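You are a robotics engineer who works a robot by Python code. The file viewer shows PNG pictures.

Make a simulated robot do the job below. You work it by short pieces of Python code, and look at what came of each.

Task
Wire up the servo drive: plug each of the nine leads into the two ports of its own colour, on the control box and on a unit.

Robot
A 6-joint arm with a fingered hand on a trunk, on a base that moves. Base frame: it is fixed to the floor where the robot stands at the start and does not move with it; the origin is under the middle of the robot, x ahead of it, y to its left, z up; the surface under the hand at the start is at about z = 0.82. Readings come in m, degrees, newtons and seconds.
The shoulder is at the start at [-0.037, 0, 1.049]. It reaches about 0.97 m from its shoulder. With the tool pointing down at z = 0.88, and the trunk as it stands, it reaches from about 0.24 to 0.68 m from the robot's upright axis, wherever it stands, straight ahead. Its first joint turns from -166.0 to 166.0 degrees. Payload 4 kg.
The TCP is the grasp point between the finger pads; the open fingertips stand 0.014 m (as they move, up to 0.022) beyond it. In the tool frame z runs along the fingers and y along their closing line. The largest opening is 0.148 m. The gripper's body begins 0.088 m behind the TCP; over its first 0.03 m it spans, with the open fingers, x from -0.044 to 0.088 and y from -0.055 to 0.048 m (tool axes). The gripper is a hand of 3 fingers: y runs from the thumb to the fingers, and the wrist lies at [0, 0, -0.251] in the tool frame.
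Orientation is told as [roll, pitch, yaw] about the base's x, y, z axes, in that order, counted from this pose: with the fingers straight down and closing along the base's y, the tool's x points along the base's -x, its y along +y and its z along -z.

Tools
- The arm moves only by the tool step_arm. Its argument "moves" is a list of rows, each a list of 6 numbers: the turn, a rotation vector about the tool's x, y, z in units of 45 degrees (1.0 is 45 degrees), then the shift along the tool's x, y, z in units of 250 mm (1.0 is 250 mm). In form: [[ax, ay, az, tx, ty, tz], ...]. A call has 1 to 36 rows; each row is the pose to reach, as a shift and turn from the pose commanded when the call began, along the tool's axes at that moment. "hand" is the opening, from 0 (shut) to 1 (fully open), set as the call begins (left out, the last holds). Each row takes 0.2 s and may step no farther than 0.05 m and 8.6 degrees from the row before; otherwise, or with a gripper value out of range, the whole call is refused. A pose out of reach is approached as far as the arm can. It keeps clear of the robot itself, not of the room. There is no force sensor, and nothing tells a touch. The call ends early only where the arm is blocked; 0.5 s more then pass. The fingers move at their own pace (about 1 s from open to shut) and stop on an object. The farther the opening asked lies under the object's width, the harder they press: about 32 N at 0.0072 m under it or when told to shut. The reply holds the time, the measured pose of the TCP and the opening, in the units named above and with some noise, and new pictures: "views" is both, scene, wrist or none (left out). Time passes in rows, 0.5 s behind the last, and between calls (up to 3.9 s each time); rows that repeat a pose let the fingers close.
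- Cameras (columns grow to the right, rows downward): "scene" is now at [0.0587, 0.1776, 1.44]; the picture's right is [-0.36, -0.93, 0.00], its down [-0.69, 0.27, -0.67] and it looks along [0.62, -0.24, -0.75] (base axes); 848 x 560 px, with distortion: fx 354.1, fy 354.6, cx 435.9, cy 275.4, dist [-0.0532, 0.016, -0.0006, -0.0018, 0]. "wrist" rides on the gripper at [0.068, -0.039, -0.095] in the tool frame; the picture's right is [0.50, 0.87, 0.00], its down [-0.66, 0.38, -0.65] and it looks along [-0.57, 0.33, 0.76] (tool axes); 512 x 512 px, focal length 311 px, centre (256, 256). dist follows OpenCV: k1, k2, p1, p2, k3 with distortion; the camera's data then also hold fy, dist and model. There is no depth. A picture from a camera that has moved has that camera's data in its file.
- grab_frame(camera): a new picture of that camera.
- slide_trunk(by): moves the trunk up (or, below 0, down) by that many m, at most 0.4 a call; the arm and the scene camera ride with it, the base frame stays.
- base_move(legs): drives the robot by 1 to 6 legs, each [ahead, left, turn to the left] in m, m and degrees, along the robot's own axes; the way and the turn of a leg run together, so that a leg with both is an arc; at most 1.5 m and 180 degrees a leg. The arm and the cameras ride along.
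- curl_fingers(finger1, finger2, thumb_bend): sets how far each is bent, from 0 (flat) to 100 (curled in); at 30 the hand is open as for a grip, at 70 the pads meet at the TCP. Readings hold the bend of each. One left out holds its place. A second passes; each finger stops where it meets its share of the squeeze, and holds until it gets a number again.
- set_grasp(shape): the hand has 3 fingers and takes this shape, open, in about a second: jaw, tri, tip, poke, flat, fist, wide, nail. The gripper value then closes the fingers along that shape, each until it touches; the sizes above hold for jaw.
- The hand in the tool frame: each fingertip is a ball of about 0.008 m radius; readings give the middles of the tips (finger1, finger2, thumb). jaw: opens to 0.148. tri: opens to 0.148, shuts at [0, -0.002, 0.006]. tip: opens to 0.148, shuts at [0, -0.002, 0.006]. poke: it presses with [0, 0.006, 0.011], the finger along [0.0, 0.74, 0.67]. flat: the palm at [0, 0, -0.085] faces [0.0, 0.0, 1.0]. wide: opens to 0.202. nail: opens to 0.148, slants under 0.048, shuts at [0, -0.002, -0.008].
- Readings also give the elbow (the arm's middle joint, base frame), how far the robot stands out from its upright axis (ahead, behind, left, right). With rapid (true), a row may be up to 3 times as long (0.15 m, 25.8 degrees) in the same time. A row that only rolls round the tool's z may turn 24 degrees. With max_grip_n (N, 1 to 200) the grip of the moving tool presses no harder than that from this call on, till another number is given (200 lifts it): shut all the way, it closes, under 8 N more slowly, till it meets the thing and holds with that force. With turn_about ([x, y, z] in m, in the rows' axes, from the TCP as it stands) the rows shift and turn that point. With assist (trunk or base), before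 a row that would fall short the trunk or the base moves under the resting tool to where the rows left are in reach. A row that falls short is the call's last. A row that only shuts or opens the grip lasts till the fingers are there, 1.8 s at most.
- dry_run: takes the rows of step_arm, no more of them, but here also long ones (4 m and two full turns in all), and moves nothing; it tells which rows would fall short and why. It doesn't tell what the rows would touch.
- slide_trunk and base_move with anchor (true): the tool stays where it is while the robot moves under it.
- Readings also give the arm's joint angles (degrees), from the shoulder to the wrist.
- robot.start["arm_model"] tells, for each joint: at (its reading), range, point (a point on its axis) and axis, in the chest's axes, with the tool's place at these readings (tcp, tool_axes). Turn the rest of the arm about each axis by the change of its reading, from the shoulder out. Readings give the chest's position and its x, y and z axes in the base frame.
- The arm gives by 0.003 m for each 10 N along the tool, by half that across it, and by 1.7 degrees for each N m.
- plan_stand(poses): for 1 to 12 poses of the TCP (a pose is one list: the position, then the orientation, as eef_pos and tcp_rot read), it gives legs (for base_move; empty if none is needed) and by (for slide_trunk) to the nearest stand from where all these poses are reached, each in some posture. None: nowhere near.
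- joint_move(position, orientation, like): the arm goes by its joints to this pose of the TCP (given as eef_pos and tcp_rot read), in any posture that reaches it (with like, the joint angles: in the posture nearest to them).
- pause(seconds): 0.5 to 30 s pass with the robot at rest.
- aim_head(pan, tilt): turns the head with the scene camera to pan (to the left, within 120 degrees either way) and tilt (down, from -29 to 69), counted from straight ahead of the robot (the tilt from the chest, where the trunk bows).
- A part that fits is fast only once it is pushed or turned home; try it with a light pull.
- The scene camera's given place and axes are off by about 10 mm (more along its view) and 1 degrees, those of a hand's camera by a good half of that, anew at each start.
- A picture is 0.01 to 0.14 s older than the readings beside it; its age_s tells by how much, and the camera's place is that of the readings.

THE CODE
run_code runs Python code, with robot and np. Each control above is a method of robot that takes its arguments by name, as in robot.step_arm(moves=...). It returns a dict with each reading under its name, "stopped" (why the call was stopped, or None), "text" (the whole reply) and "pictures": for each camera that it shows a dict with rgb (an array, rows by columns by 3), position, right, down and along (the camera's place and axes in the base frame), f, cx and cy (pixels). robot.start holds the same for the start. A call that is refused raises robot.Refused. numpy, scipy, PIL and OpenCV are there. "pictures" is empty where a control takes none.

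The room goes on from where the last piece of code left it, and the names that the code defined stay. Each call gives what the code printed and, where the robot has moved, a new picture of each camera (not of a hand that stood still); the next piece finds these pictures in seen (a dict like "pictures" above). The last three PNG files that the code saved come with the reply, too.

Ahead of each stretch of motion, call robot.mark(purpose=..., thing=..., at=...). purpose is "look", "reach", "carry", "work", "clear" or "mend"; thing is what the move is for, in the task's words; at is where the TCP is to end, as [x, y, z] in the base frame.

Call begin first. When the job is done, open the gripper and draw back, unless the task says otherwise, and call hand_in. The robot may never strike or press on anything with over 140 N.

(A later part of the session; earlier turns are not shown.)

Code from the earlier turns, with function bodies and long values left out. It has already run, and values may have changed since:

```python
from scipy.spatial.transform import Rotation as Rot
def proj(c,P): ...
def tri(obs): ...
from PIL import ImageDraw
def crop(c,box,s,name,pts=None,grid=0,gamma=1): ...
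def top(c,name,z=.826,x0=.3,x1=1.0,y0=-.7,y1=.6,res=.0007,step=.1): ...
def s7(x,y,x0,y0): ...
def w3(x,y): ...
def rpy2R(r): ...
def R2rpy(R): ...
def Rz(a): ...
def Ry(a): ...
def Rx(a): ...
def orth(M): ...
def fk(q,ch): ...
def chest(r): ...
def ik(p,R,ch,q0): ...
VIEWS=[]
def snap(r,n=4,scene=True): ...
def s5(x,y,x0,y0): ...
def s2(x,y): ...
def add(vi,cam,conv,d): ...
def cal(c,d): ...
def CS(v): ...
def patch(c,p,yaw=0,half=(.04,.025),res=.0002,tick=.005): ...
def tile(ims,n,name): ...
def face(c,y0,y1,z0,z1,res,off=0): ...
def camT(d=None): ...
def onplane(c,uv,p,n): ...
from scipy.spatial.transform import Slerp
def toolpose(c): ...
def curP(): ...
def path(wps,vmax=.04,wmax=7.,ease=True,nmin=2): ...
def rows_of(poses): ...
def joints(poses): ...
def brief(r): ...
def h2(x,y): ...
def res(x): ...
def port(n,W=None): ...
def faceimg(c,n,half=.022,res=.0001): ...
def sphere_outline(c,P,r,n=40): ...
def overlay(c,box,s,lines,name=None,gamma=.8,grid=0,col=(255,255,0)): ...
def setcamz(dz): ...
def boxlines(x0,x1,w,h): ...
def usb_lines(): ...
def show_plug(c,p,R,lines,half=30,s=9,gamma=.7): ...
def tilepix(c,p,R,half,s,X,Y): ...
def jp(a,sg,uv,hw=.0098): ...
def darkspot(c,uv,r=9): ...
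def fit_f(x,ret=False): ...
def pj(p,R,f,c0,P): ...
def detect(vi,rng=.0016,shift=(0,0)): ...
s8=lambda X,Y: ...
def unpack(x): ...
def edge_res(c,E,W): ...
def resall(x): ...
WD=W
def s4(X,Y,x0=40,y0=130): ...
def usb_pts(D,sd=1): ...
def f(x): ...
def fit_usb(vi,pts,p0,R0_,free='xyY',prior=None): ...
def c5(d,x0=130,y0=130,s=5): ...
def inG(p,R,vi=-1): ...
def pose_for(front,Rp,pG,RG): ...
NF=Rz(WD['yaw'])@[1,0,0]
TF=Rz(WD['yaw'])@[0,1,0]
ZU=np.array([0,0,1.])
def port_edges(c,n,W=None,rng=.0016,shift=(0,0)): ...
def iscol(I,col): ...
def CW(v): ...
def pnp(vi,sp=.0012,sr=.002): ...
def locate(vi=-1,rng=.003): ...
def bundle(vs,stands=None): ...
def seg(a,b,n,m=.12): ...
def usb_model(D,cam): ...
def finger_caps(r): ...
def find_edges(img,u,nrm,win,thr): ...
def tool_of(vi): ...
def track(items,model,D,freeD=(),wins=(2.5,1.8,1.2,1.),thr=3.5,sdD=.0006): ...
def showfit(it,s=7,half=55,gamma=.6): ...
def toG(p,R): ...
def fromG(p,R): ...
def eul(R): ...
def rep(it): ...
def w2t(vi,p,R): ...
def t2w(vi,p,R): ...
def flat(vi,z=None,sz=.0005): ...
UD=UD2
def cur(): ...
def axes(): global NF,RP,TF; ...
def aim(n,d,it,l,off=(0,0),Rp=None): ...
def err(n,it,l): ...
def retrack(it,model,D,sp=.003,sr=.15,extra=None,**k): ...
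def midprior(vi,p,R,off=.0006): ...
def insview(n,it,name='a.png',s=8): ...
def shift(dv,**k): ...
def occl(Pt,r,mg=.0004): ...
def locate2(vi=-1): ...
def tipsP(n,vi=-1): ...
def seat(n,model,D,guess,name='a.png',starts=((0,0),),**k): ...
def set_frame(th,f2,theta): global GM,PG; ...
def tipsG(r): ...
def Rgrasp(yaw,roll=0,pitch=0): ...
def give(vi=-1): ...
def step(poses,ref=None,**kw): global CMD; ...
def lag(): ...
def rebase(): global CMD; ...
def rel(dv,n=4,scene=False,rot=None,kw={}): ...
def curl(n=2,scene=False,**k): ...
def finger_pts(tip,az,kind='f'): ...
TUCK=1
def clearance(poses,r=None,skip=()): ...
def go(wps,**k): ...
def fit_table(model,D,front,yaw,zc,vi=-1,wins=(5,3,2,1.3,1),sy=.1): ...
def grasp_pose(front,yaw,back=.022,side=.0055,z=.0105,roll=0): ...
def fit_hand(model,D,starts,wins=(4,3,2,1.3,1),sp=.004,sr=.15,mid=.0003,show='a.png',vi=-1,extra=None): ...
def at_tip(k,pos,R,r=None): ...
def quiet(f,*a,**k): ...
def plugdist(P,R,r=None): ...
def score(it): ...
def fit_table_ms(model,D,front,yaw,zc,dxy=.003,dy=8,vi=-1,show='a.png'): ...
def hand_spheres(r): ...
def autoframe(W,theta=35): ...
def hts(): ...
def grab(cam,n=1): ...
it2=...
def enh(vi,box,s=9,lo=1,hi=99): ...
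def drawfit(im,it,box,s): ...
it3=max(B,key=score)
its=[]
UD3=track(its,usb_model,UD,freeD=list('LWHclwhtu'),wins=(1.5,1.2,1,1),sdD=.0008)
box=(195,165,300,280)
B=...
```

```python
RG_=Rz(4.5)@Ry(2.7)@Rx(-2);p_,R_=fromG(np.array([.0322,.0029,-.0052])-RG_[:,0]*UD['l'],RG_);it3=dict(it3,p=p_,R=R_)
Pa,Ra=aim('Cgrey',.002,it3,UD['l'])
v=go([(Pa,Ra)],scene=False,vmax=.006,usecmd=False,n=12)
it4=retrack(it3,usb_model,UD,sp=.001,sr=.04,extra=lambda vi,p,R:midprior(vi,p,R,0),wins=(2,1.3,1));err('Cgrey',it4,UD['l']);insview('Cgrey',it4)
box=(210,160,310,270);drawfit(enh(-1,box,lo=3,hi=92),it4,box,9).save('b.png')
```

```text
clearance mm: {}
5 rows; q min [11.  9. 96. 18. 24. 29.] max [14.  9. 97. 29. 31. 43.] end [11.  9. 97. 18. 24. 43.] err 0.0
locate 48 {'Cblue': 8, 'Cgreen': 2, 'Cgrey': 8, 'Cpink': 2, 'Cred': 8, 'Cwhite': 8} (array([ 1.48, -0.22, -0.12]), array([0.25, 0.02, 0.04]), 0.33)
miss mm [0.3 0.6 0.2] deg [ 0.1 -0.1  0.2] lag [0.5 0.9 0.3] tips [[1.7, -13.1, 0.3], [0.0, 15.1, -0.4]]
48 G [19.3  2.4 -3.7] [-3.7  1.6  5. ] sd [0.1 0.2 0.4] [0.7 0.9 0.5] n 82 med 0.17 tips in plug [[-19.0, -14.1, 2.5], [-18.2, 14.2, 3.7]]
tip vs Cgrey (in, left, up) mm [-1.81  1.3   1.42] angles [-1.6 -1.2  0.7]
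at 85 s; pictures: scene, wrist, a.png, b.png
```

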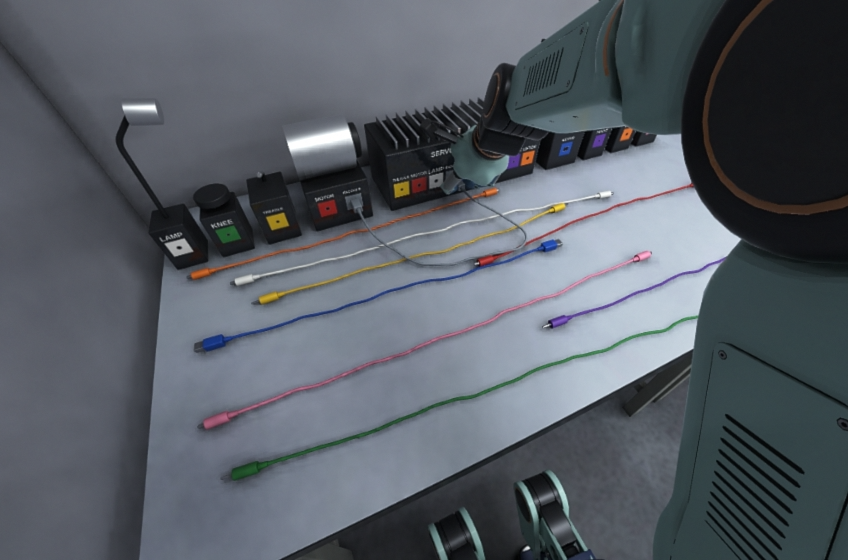

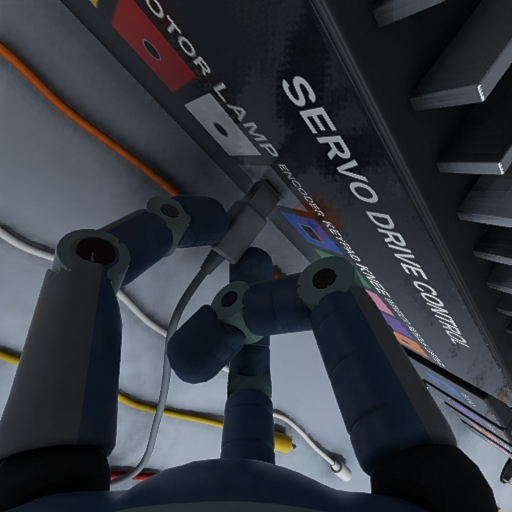

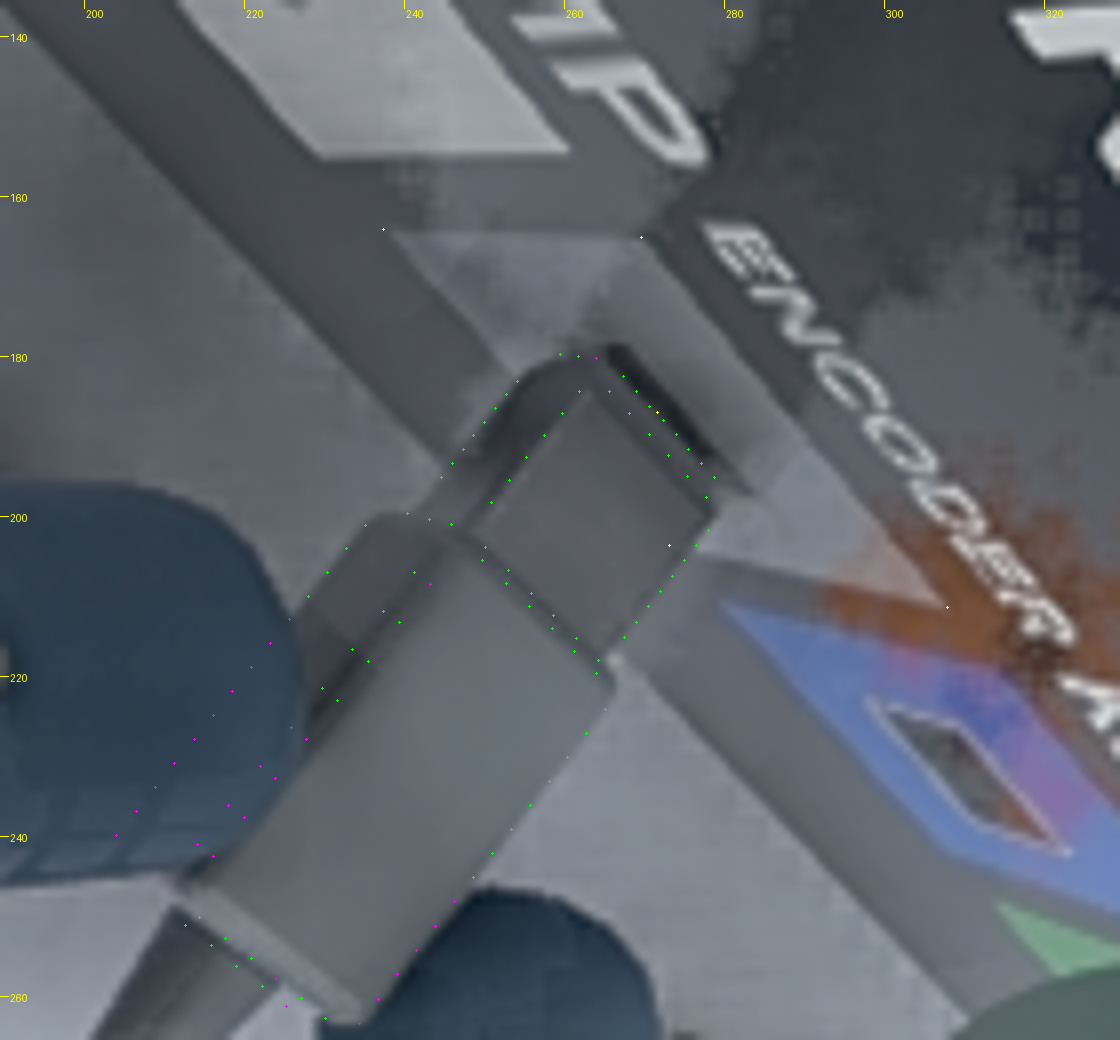

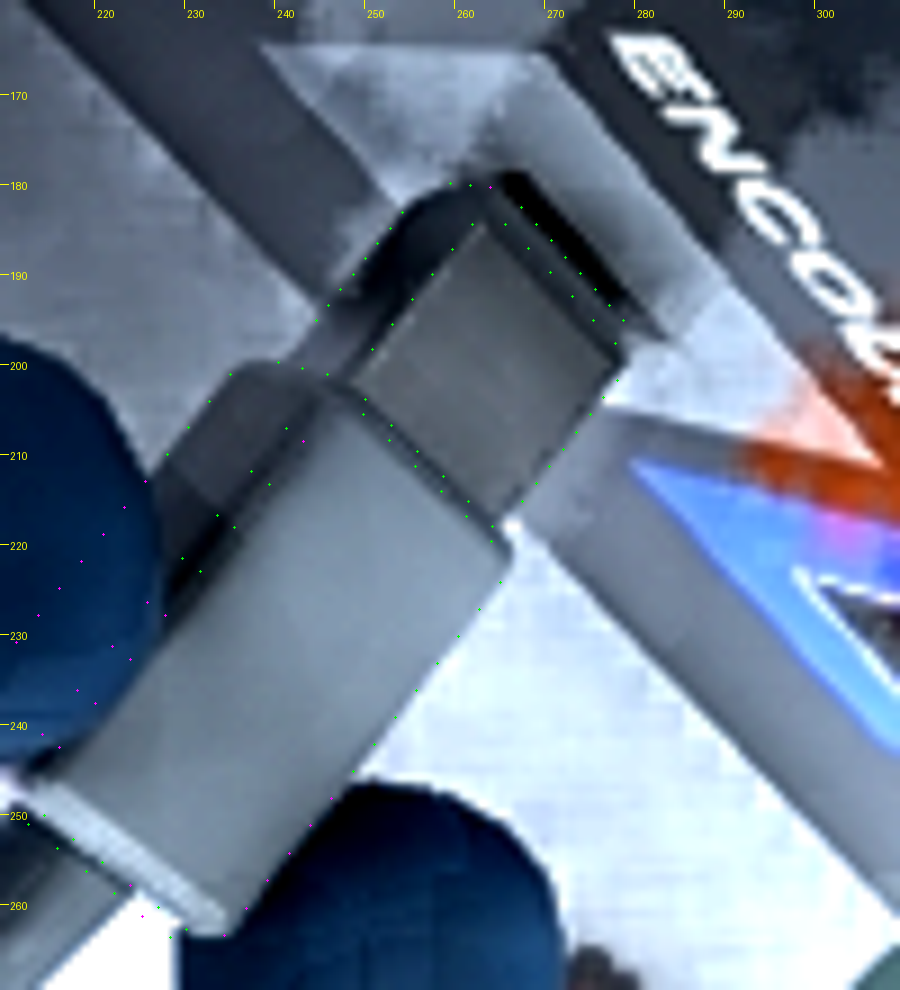

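```python
robot.mark(purpose='work',thing='grey plug into the grey port of the control box',at=list(np.round(cur()[0]+NF*.015,3)))
v=rel([(.3,-.95,-.8),(1.5,-.95,-.8),(3.5,-.95,-.8),(6,-.95,-.8),(8.3,-.95,-.8)],n=8)
it5=retrack(it4,usb_model,UD,sp=.002,sr=.08,extra=lambda vi,p,R:midprior(vi,p,R,0),wins=(3,2,1.3,1));err('Cgrey',it5,UD['l']);insview('Cgrey',it5);print(tipsP('Cgrey'))
```

```text
locate 49 {'Cblue': 2, 'Cgrey': 6, 'Cred': 8, 'Cwhite': 8, 'Cyellow': 2} (array([ 0.26,  0.67, -0.13]), array([0.12, 0.12, 0.  ]), 0.42)
moved [ 9.07 -1.43 -0.35] asked [ 8.3  -0.95 -0.8 ] lag [1.3 0.5 0.7] tips [[1.1, -12.6, -0.1], [0.0, 15.1, -0.4]]
49 G [19.8  3.2 -3.8] [-3.1  2.8  5.9] sd [0.3 0.5 1. ] [1.  3.1 1.5] n 23 med 0.12 tips in plug [[-20.4, -13.9, 1.9], [-18.7, 13.8, 3.2]]
tip vs Cgrey (in, left, up) mm [7.83 0.78 0.77] angles [-1.2 -0.   1.5]
[[-25.  -13.9   3. ]
 [-23.9  13.8   3.7]]
at 87 s; pictures: scene, wrist, a.png
```

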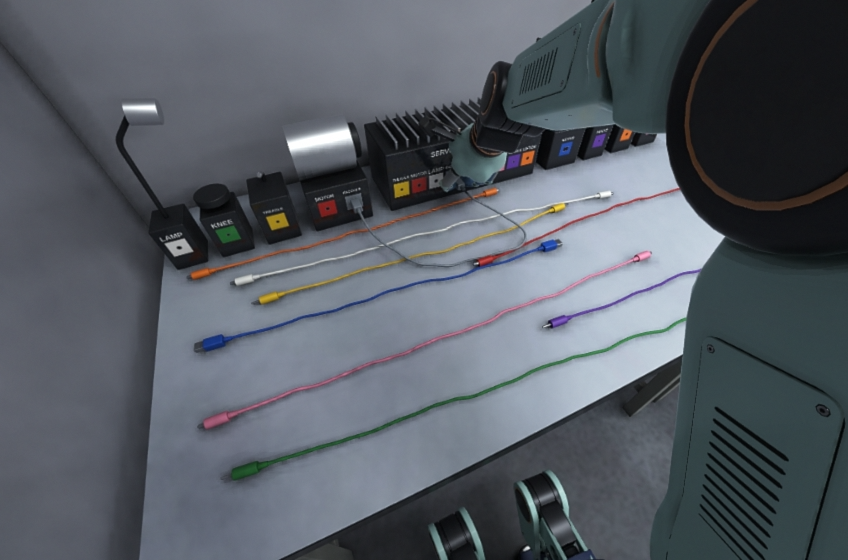

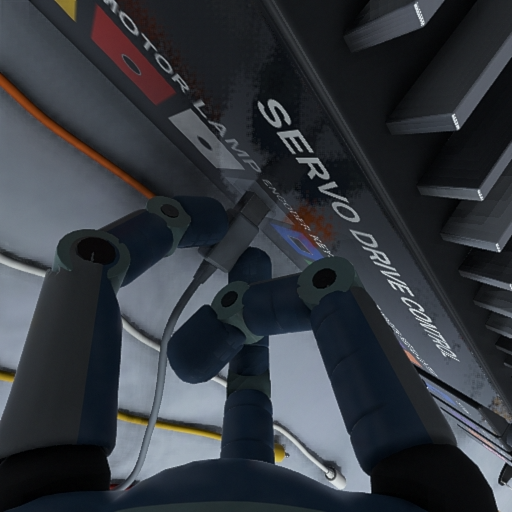

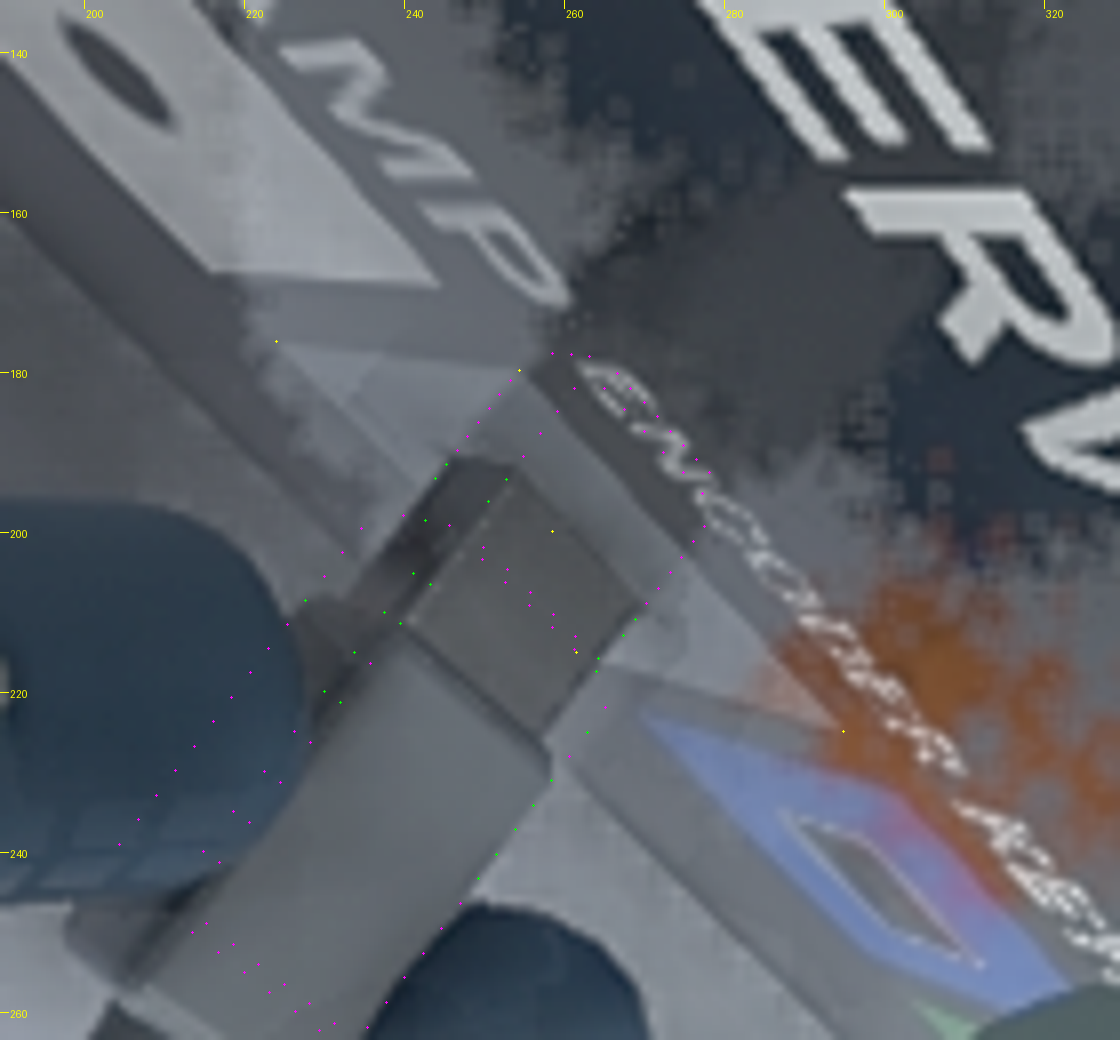

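```python
it6=seat('Cgrey',usb_model,UD,[.0005,.002,.0035],starts=((0,0),(3,0),(-3,0),(0,3),(0,-3)))
box=(190,170,290,280);drawfit(enh(-1,box,lo=3,hi=95),it6,box,9).save('b.png')
for i in range(13,18): print(i,tipsP('Ugrey',i).tolist())
for i in range(23,30): print(i,tipsP('Ugrey',i).tolist())
```

```text
49 G [14.4  1.4 -5.4] [-0.9 -2.3 10.3] sd [0.1 0.2 0.4] [0.9 1.4 0.8] n 58 med 0.18 tips in plug [[-15.4, -11.5, 5.7], [-11.5, 16.0, 5.7]]
tip vs Cgrey (in, left, up) mm [ 2.27  0.46 -0.02] angles [ 0.8 -5.2  5.8]
tips [[-25.0, -13.9, 3.0], [-23.9, 13.8, 3.7]]
13 [[-34.5, -14.7, 2.1], [-33.2, 11.7, 5.2]]
14 [[-28.7, -12.8, 1.6], [-27.5, 13.6, 4.7]]
15 [[-19.4, -14.5, 2.1], [-17.5, 12.9, 5.0]]
16 [[-14.1, -14.2, 9.3], [-16.3, 14.0, 5.6]]
17 [[-13.7, -13.7, 9.7], [-15.8, 14.5, 5.9]]
23 [[-31.6, -21.9, -2.2], [-29.6, 20.1, -5.8]]
24 [[-26.2, -15.2, 3.0], [-26.2, 9.4, -1.0]]
25 [[-23.5, -13.2, 2.4], [-22.6, 12.1, 0.1]]
26 [[-21.8, -12.9, 0.9], [-19.4, 12.0, -0.1]]
27 [[-22.0, -12.6, 1.0], [-20.1, 11.5, -1.5]]
28 [[-22.2, -12.0, 1.7], [-21.1, 12.2, -0.9]]
29 [[-30.1, -17.9, -4.0], [-23.7, 21.7, -4.3]]
at 87 s; pictures: a.png, b.png
```

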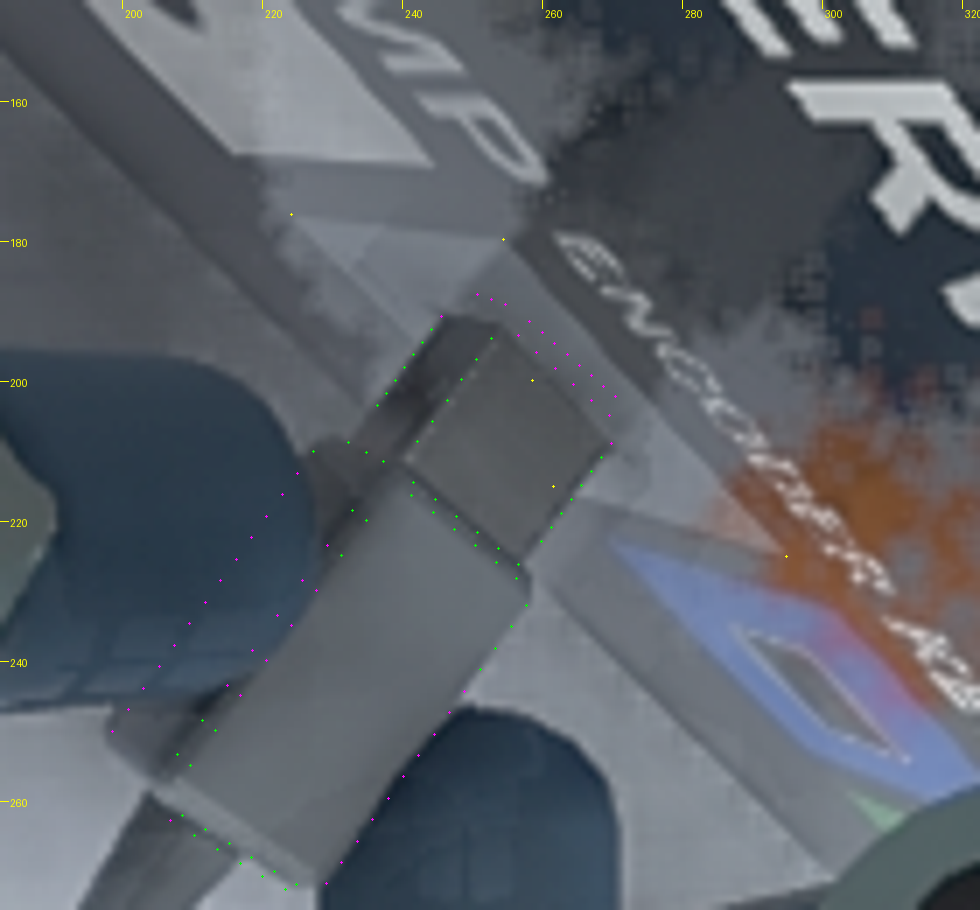

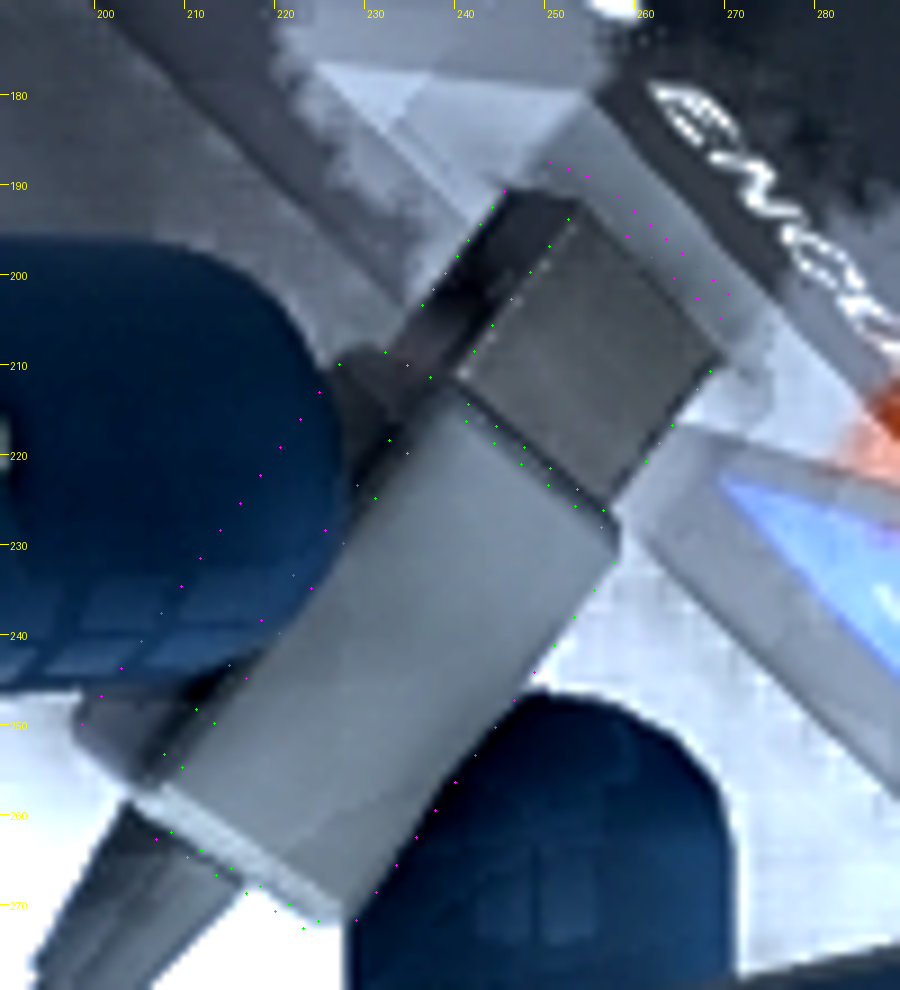

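```python
def seat2(n,model,D,guess,starts=((0,0),(2,2),(-2,-2),(2,-2),(-2,2)),mid=.0006,name='a.png',roll=0,**k):
    vi=len(VIEWS)-1;fi=1 if TUCK==1 else 0
    def ex(p,R):
        pw,Rw=t2w(vi,p,R);t=((port(n)-pw)@NF)/(Rw[:,0]@NF);q=(pw+Rw[:,0]*t-port(n))@RP
        T=(np.array(VIEWS[vi]['r']['fingertips'])[[fi,2]]-p)@R;d=T[1]-T[0];d[0]=0
        return np.r_[q[1:]/.0005,(T.mean(0)@d/np.linalg.norm(d) if D.get('round') else T[:,1].mean())/mid]
    B=[]
    for g_ in np.atleast_1d(guess):
      for yw,pt in starts:
        Rp=RP@Rz(yw)@Ry(pt)@Rx(roll);p,R=w2t(vi,port(n)-Rp[:,0]*(D['l']-g_),Rp)
        it=dict(vi=vi,p=p,R=R,prior=lambda p,R,p0=p,R0_=R:np.r_[(p-p0)/.003,Rot.from_matrix(R0_.T@R).as_rotvec()/.08,ex(p,R)])
        track([it],model,D,wins=(3,2,1.3,1),**k);B.append(it)
    it=max(B,key=lambda i:score(i)-.5*np.sum(ex(i['p'],i['R'])**2));rep(it);it['err']=err(n,it,D['l']);print('tips',tipsP(n).tolist());insview(n,it,name,s=7);return it
it6=seat2('Cgrey',usb_model,UD,[.002])
v=curl(finger2=76,n=8)
it6=seat2('Cgrey',usb_model,UD,[.001,.003])
```

```text
49 G [13.9  2.3 -4. ] [-3.   4.4  5.2] sd [0.2 0.2 0.4] [0.9 1.5 0.8] n 55 med 0.19 tips in plug [[-14.3, -13.8, 2.0], [-12.9, 13.9, 3.3]]
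tip vs Cgrey (in, left, up) mm [ 1.85  0.23 -0.1 ] angles [-1.1  1.6  0.9]
tips [[-25.0, -13.9, 3.0], [-23.9, 13.8, 3.7]]
locate 50 {'Cblue': 4, 'Cgrey': 4, 'Cred': 8, 'Cwhite': 8, 'Cyellow': 2} (array([ 0.23,  0.48, -0.12]), array([0.16, 0.1 , 0.01]), 0.39)
bend [100.0, 72.0, 37.0] tips [[4.9, -8.4, 4.5], [-1.1, 17.9, -1.1]] lag [1.  0.1 0.9]
50 G [13.3  2.7 -4.4] [-14.9   3.2   3.1] sd [0.2 0.1 0.5] [0.9 1.8 0.6] n 55 med 0.13 tips in plug [[-9.4, -12.5, 5.4], [-13.7, 14.7, 6.6]]
tip vs Cgrey (in, left, up) mm [ 0.95 -0.1  -0.09] angles [-12.9   0.4  -1.3]
tips [[-21.5, -10.5, 8.1], [-25.2, 16.3, 3.2]]
at 88 s; pictures: scene, wrist, a.png
```

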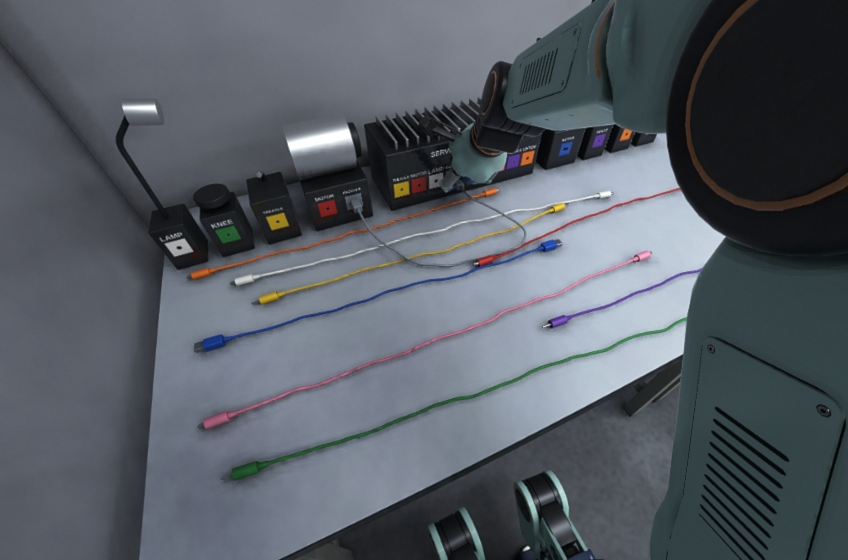

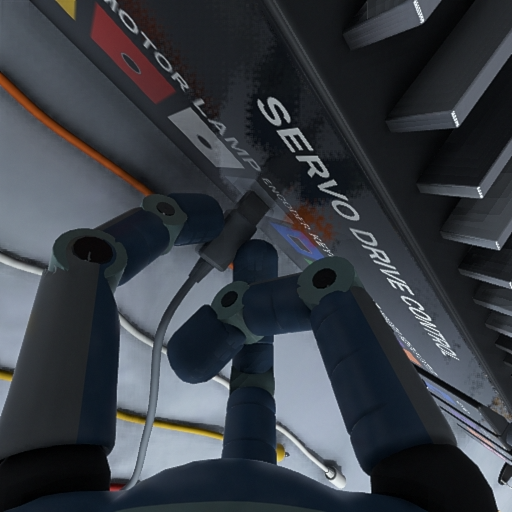

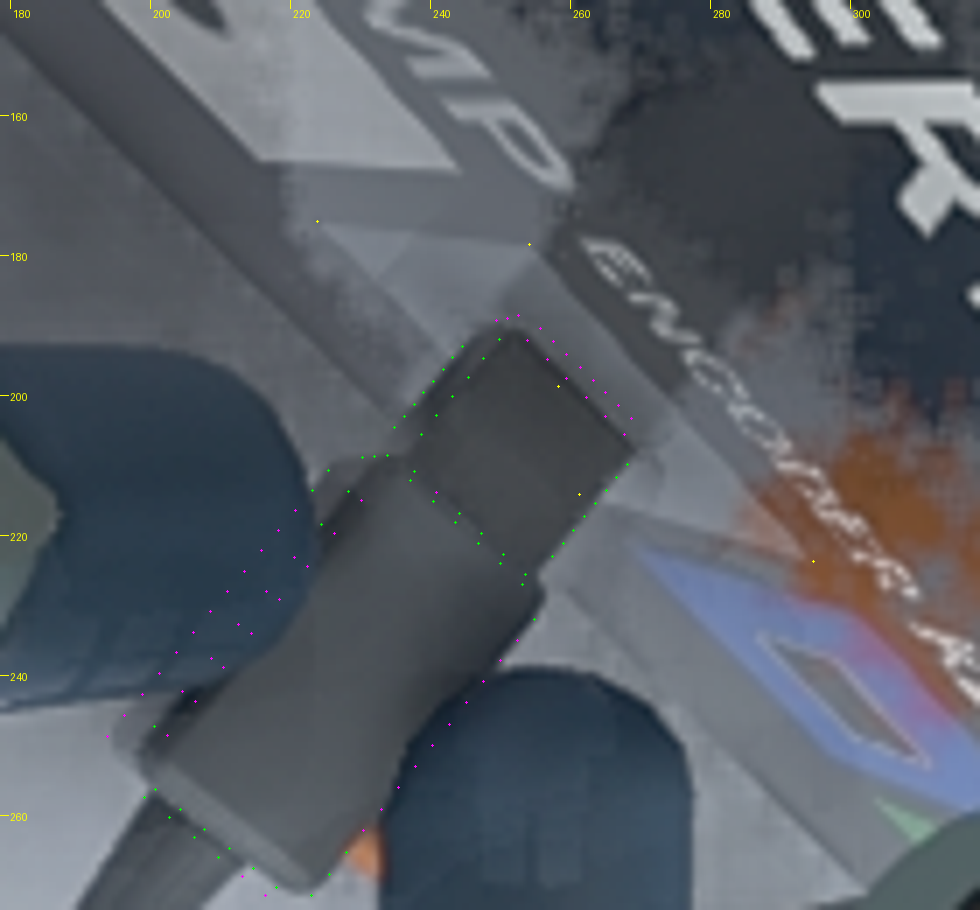

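```python
VIEWS[-1]['w']=grab('wrist',20)
B=[]
for ro in(-10,-16,-22,-28):
    it=seat2('Cgrey',usb_model,UD,[.001],starts=((0,0),(2,2),(-2,-2)),roll=ro,name=None,thr=2.2);print(ro,score(it));B.append(it)
it6=max(B,key=score)
box=(185,170,285,280);drawfit(enh(-1,box,lo=10,hi=85),it6,box,9).save('b.png')
```

```text
50 G [13.2  2.8 -4.3] [-15.3   3.6   2.9] sd [0.2 0.1 0.5] [0.9 1.9 0.6] n 54 med 0.11 tips in plug [[-9.4, -12.5, 5.1], [-13.7, 14.7, 6.5]]
tip vs Cgrey (in, left, up) mm [ 0.91 -0.1  -0.09] angles [-13.2   0.8  -1.4]
tips [[-21.5, -10.5, 8.1], [-25.2, 16.3, 3.2]]
-10 44.89374465582315
50 G [13.3  2.7 -4.3] [-15.8   3.6   3.1] sd [0.2 0.1 0.5] [0.8 1.9 0.5] n 55 med 0.13 tips in plug [[-9.5, -12.5, 5.0], [-13.7, 14.7, 6.6]]
tip vs Cgrey (in, left, up) mm [ 0.93 -0.08 -0.08] angles [-13.7   0.8  -1.3]
tips [[-21.5, -10.5, 8.1], [-25.2, 16.3, 3.2]]
-16 45.123634071383556
50 G [13.3  2.7 -4.4] [-16.    3.1   3.4] sd [0.2 0.1 0.4] [0.8 1.8 0.5] n 55 med 0.11 tips in plug [[-9.5, -12.5, 5.2], [-13.6, 14.7, 6.9]]
tip vs Cgrey (in, left, up) mm [ 0.99 -0.05 -0.03] angles [-14.    0.3  -1. ]
tips [[-21.5, -10.5, 8.1], [-25.2, 16.3, 3.2]]
-22 45.302425242367605
50 G [13.2  2.3 -3.6] [-30.7   4.8   2.5] sd [0.3 0.1 0.6] [0.7 2.6 0.2] n 53 med 0.22 tips in plug [[-9.4, -12.6, 1.1], [-13.7, 13.2, 9.5]]
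tip vs Cgrey (in, left, up) mm [ 0.75 -0.65  0.33] angles [-28.6   2.   -1.8]
tips [[-21.5, -10.5, 8.1], [-25.2, 16.3, 3.2]]
-28 38.96937670006545
at 88 s; pictures: b.png
```

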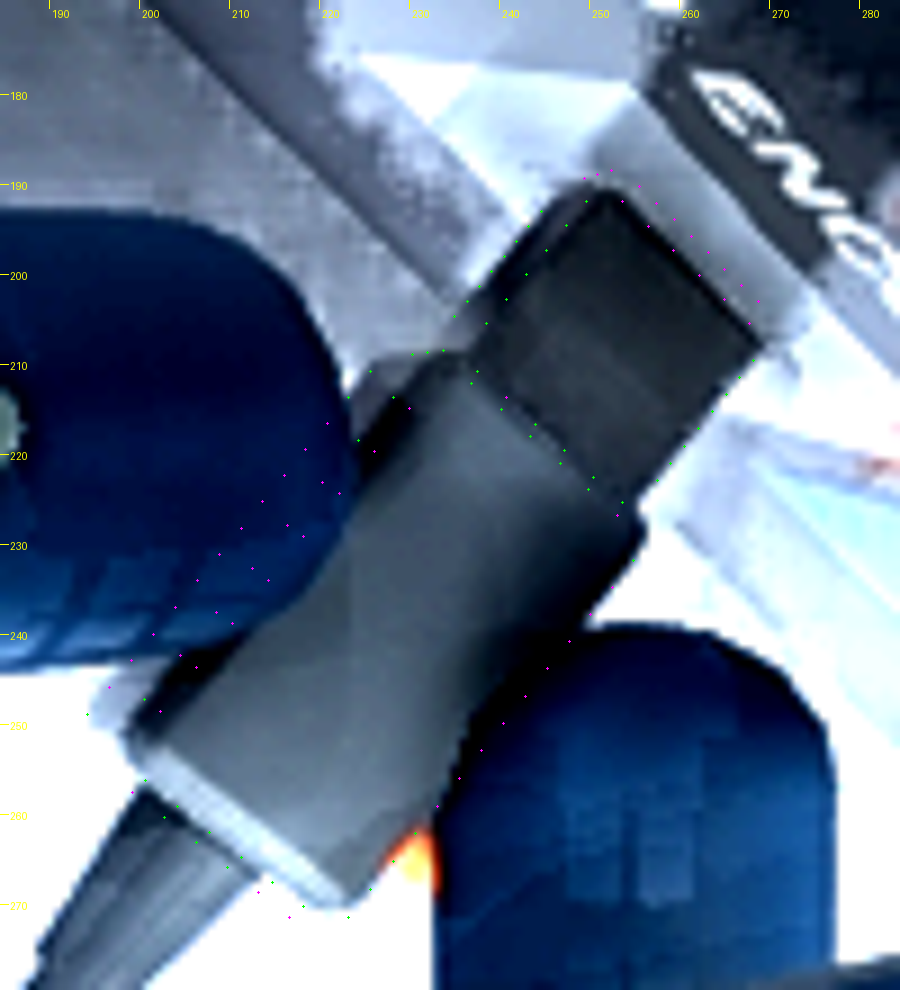

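```python
pw_,Rw_=t2w(it6['vi'],it6['p'],it6['R']);sl=Slerp([0,1],Rot.from_matrix([Rw_,RP]))
poses=[aim('Cgrey',-d/1000,it6,UD['l'],Rp=sl(t).as_matrix()) for d,t in[(.7,.25),(.6,.65),(.8,1),(1.8,1),(3.3,1),(5,1),(6.6,1)]]
clearance(poses)
r=step(poses);v=snap(r,8,False);locate();print(tipsG(r),lag())
it7=seat2('Cgrey',usb_model,UD,[.002,.004,.0062])
```

```text
clearance mm: {'unit': (np.float64(5.0), 'tuck', 6)}
locate 51 {'Cgrey': 4, 'Cred': 6, 'Cwhite': 6, 'Cyellow': 4} (array([ 1.16, -0.71,  0.27]), array([0.07, 0.04, 0.04]), 0.29)
[[-38.1   0.   33.4]
 [  3.1  -8.6   5.8]
 [ -1.1  17.9  -1.1]] [-1.5  0.7  1.5]
51 G [12.1  2.4 -4.8] [-15.5   2.3   1.2] sd [0.3 0.1 0.4] [1.  2.3 0.7] n 49 med 0.18 tips in plug [[-9.6, -13.1, 6.9], [-13.0, 14.4, 7.3]]
tip vs Cgrey (in, left, up) mm [ 2.84 -0.12 -0.03] angles [ 0.8  0.2 -2.4]
tips [[-20.1, -12.5, 6.8], [-22.3, 15.2, 7.5]]
at 89 s; pictures: scene, wrist, a.png
```

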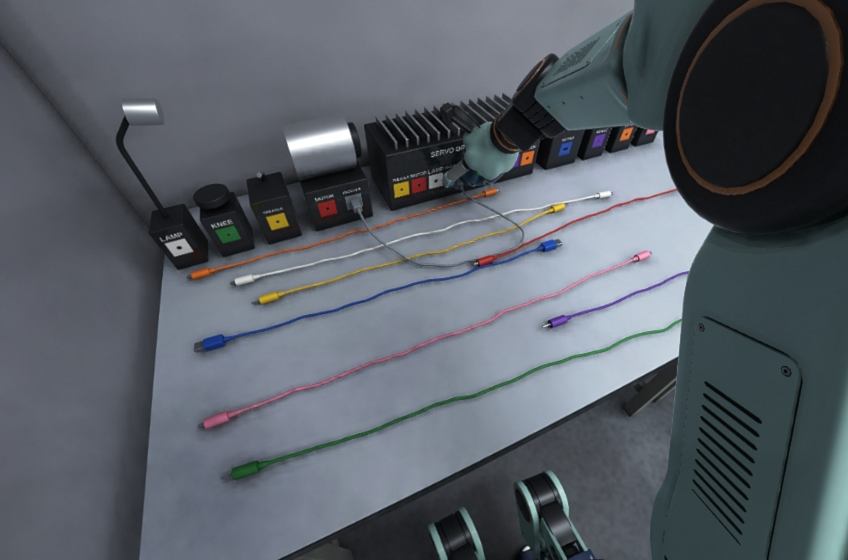

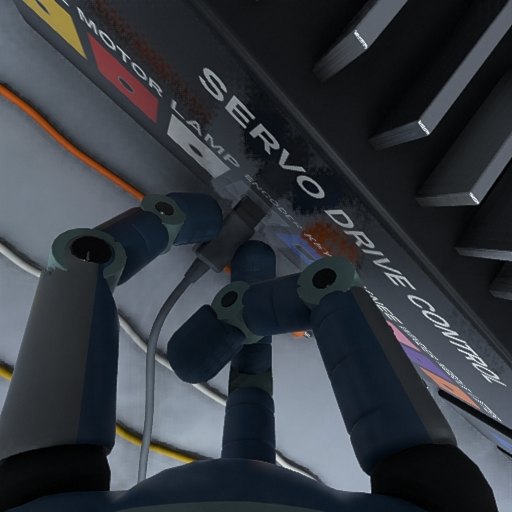

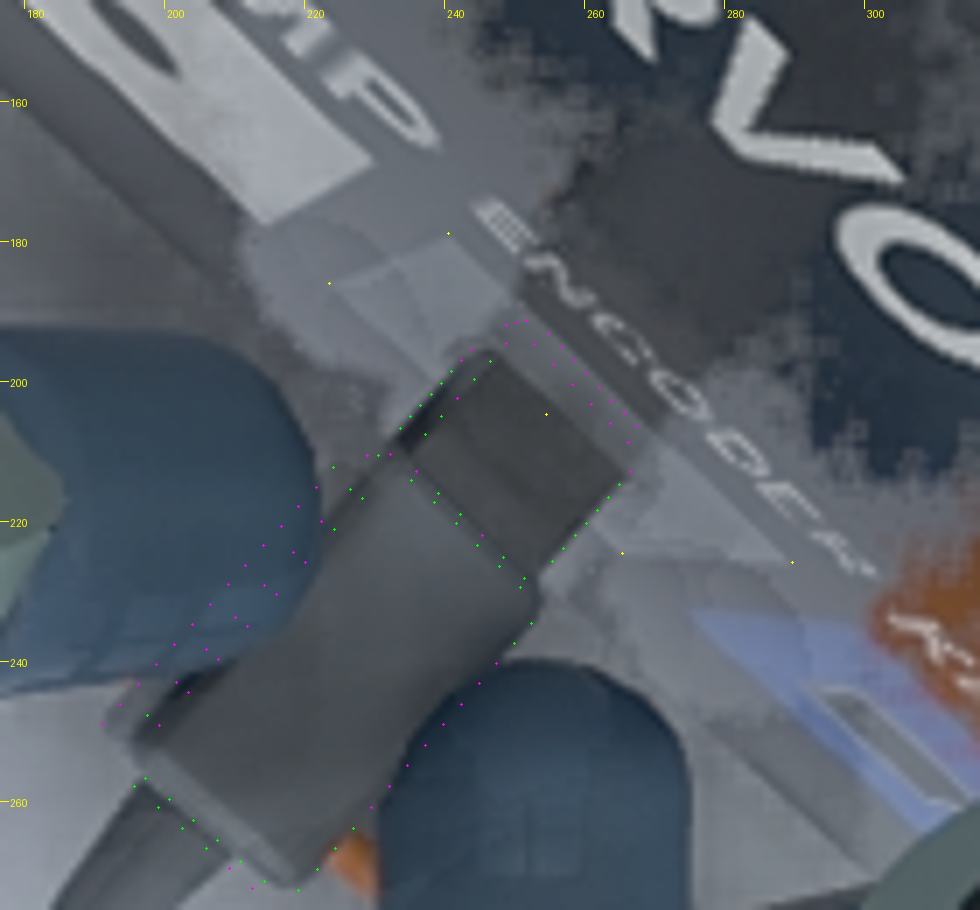

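```python
v=rel([(.2,-.2,-.8),(.6,-.4,-1.6),(1.2,-.5,-2.2)],n=8)
it7=seat2('Cgrey',usb_model,UD,[.003,.0045,.0062])
```

```text
locate 52 {'Cgrey': 4, 'Cred': 6, 'Cwhite': 6, 'Cyellow': 4} (array([-0.12,  1.77,  0.68]), array([ 0.08, -0.01,  0.04]), 0.28)
moved [ 0.75 -0.56 -1.89] asked [ 1.2 -0.5 -2.2] lag [-2.   0.6  1.8] tips [[3.1, -8.6, 5.8], [-1.1, 17.9, -1.1]]
52 G [11.8  3.5 -3. ] [-15.8   2.5  -0.1] sd [0.3 0.1 0.4] [1.  2.3 0.6] n 49 med 0.17 tips in plug [[-9.0, -14.0, 4.8], [-13.0, 13.4, 5.2]]
tip vs Cgrey (in, left, up) mm [ 3.29 -0.26  0.03] angles [ 0.6  0.6 -3.5]
tips [[-19.3, -13.0, 4.9], [-21.6, 14.7, 5.6]]
at 90 s; pictures: scene, wrist, a.png
```

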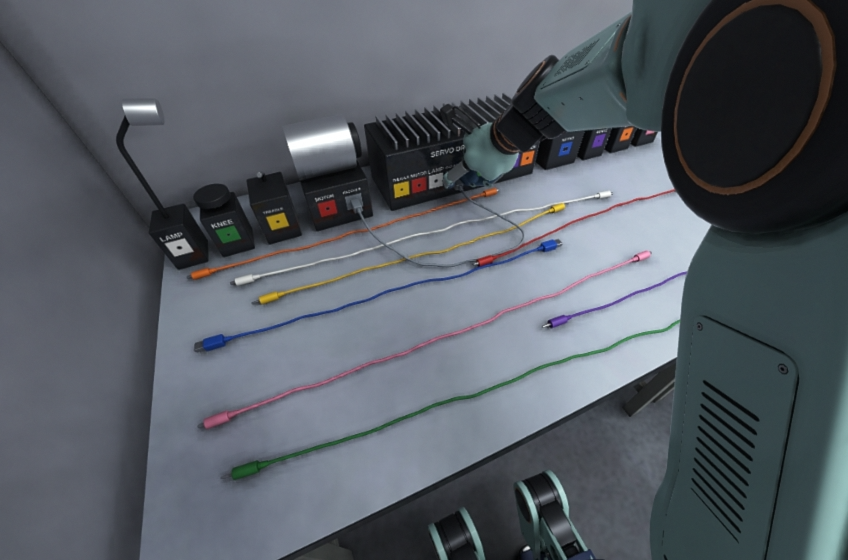

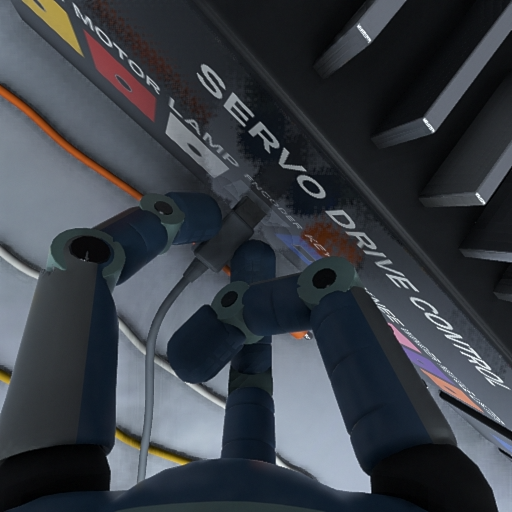

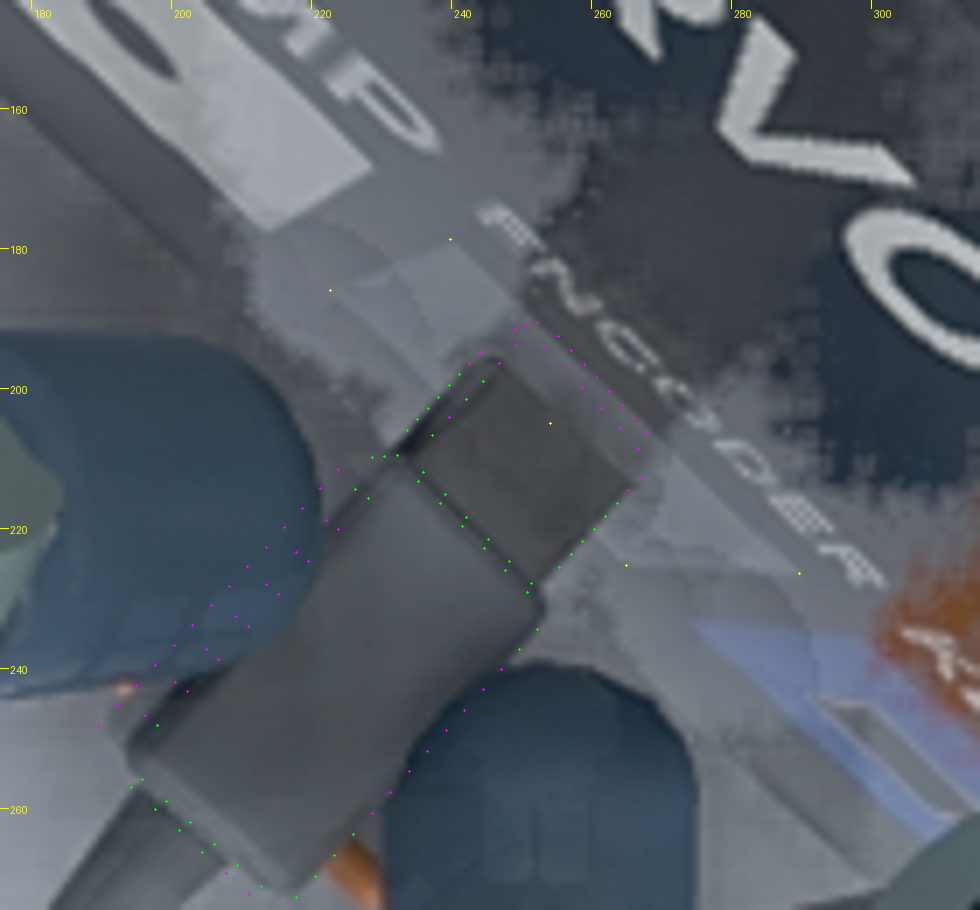

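```python
def holeview(vi,n,w=.0064,h=.0032,s=10,half=32):
    c=CW(VIEWS[vi]);u=proj(c,port(n));box=(u[0]-half-12,u[1]-half+10,u[0]+half-12,u[1]+half+10);im=enh(vi,box,s,3,92);d=ImageDraw.Draw(im)
    for a,b in[(1,1),(1,-1),(-1,1),(-1,-1)]:
        for ww,hh,col in[(w,h,(255,0,0)),(WD['h'],WD['h'],(255,255,0))]:
            q=proj(c,port(n)+ww*a*TF+hh*b*ZU);X,Y=(q[0]+.5-int(box[0]))*s,(q[1]+.5-int(box[1]))*s;d.ellipse([X-2,Y-2,X+2,Y+2],fill=col)
    d.text((5,half*2*s-15),str(vi),fill=(255,0,0));return im
c=CW(VIEWS[47]);print([((onplane(c,u,port('Cgrey'),NF)-port('Cgrey'))@RP*1000).round(1) for u in [(285.5,159.5),(295,159.5),(309.5,181),(299.5,180)]])
tile([holeview(47,'Cgrey',s=9),holeview(49,'Cgrey',s=9),holeview(52,'Cgrey',s=9),holeview(12,'Ugrey',s=9),holeview(14,'Ugrey',s=9),holeview(15,'Ugrey',s=9)],3,'a.png')
```

```text
[array([-0. ,  6.3, -4.6]), array([0. , 6.2, 3.7]), array([ 0. , -6.6,  3.7]), array([ 0. , -6.5, -4.8])]
at 90 s; pictures: a.png
```

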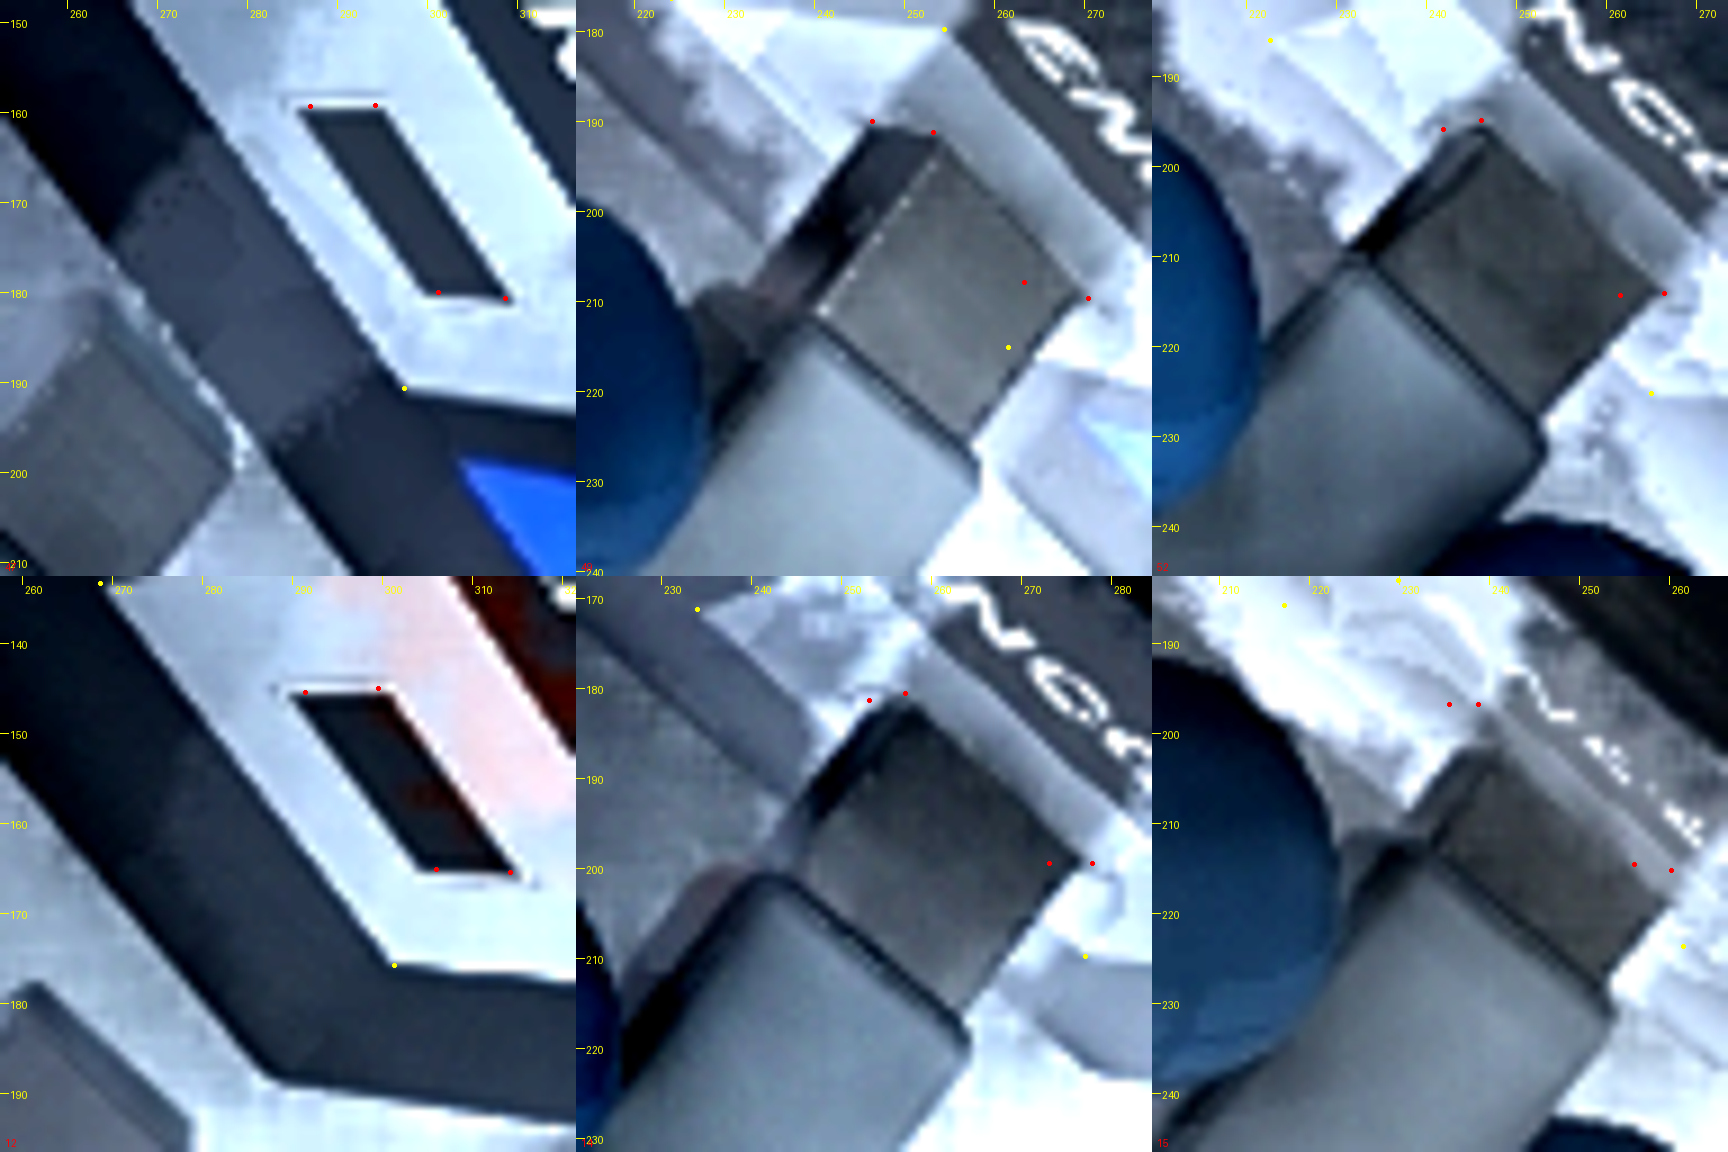

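```python
v=rel([(1,-.7,0),(2.2,-1.1,0),(3.4,-1.2,0),(4.5,-1.2,0)],n=8)
it7=seat2('Cgrey',usb_model,UD,[.002,.004,.006]);holeview(-1,'Cgrey',s=10).save('b.png')
```

```text
locate 53 {'Cred': 6, 'Cwhite': 6} (array([0.07, 1.36, 0.95]), array([ 0.03, -0.02, -0.05]), 0.33)
moved [ 5.72 -1.58 -0.64] asked [ 4.5 -1.2  0. ] lag [-0.7  0.3  1.2] tips [[2.1, -6.8, 6.3], [-1.1, 17.9, -1.1]]
53 G [ 7.2  3.8 -3.1] [-15.8  -0.8   5.4] sd [0.1 0.1 0.4] [0.9 1.6 0.4] n 47 med 0.16 tips in plug [[-6.0, -12.3, 6.4], [-6.9, 13.7, 6.0]]
tip vs Cgrey (in, left, up) mm [ 4.46 -0.29  0.24] angles [ 0.4 -3.9  0.8]
tips [[-14.5, -12.9, 5.2], [-15.8, 13.1, 5.0]]
at 91 s; pictures: scene, wrist, a.png, b.png
```

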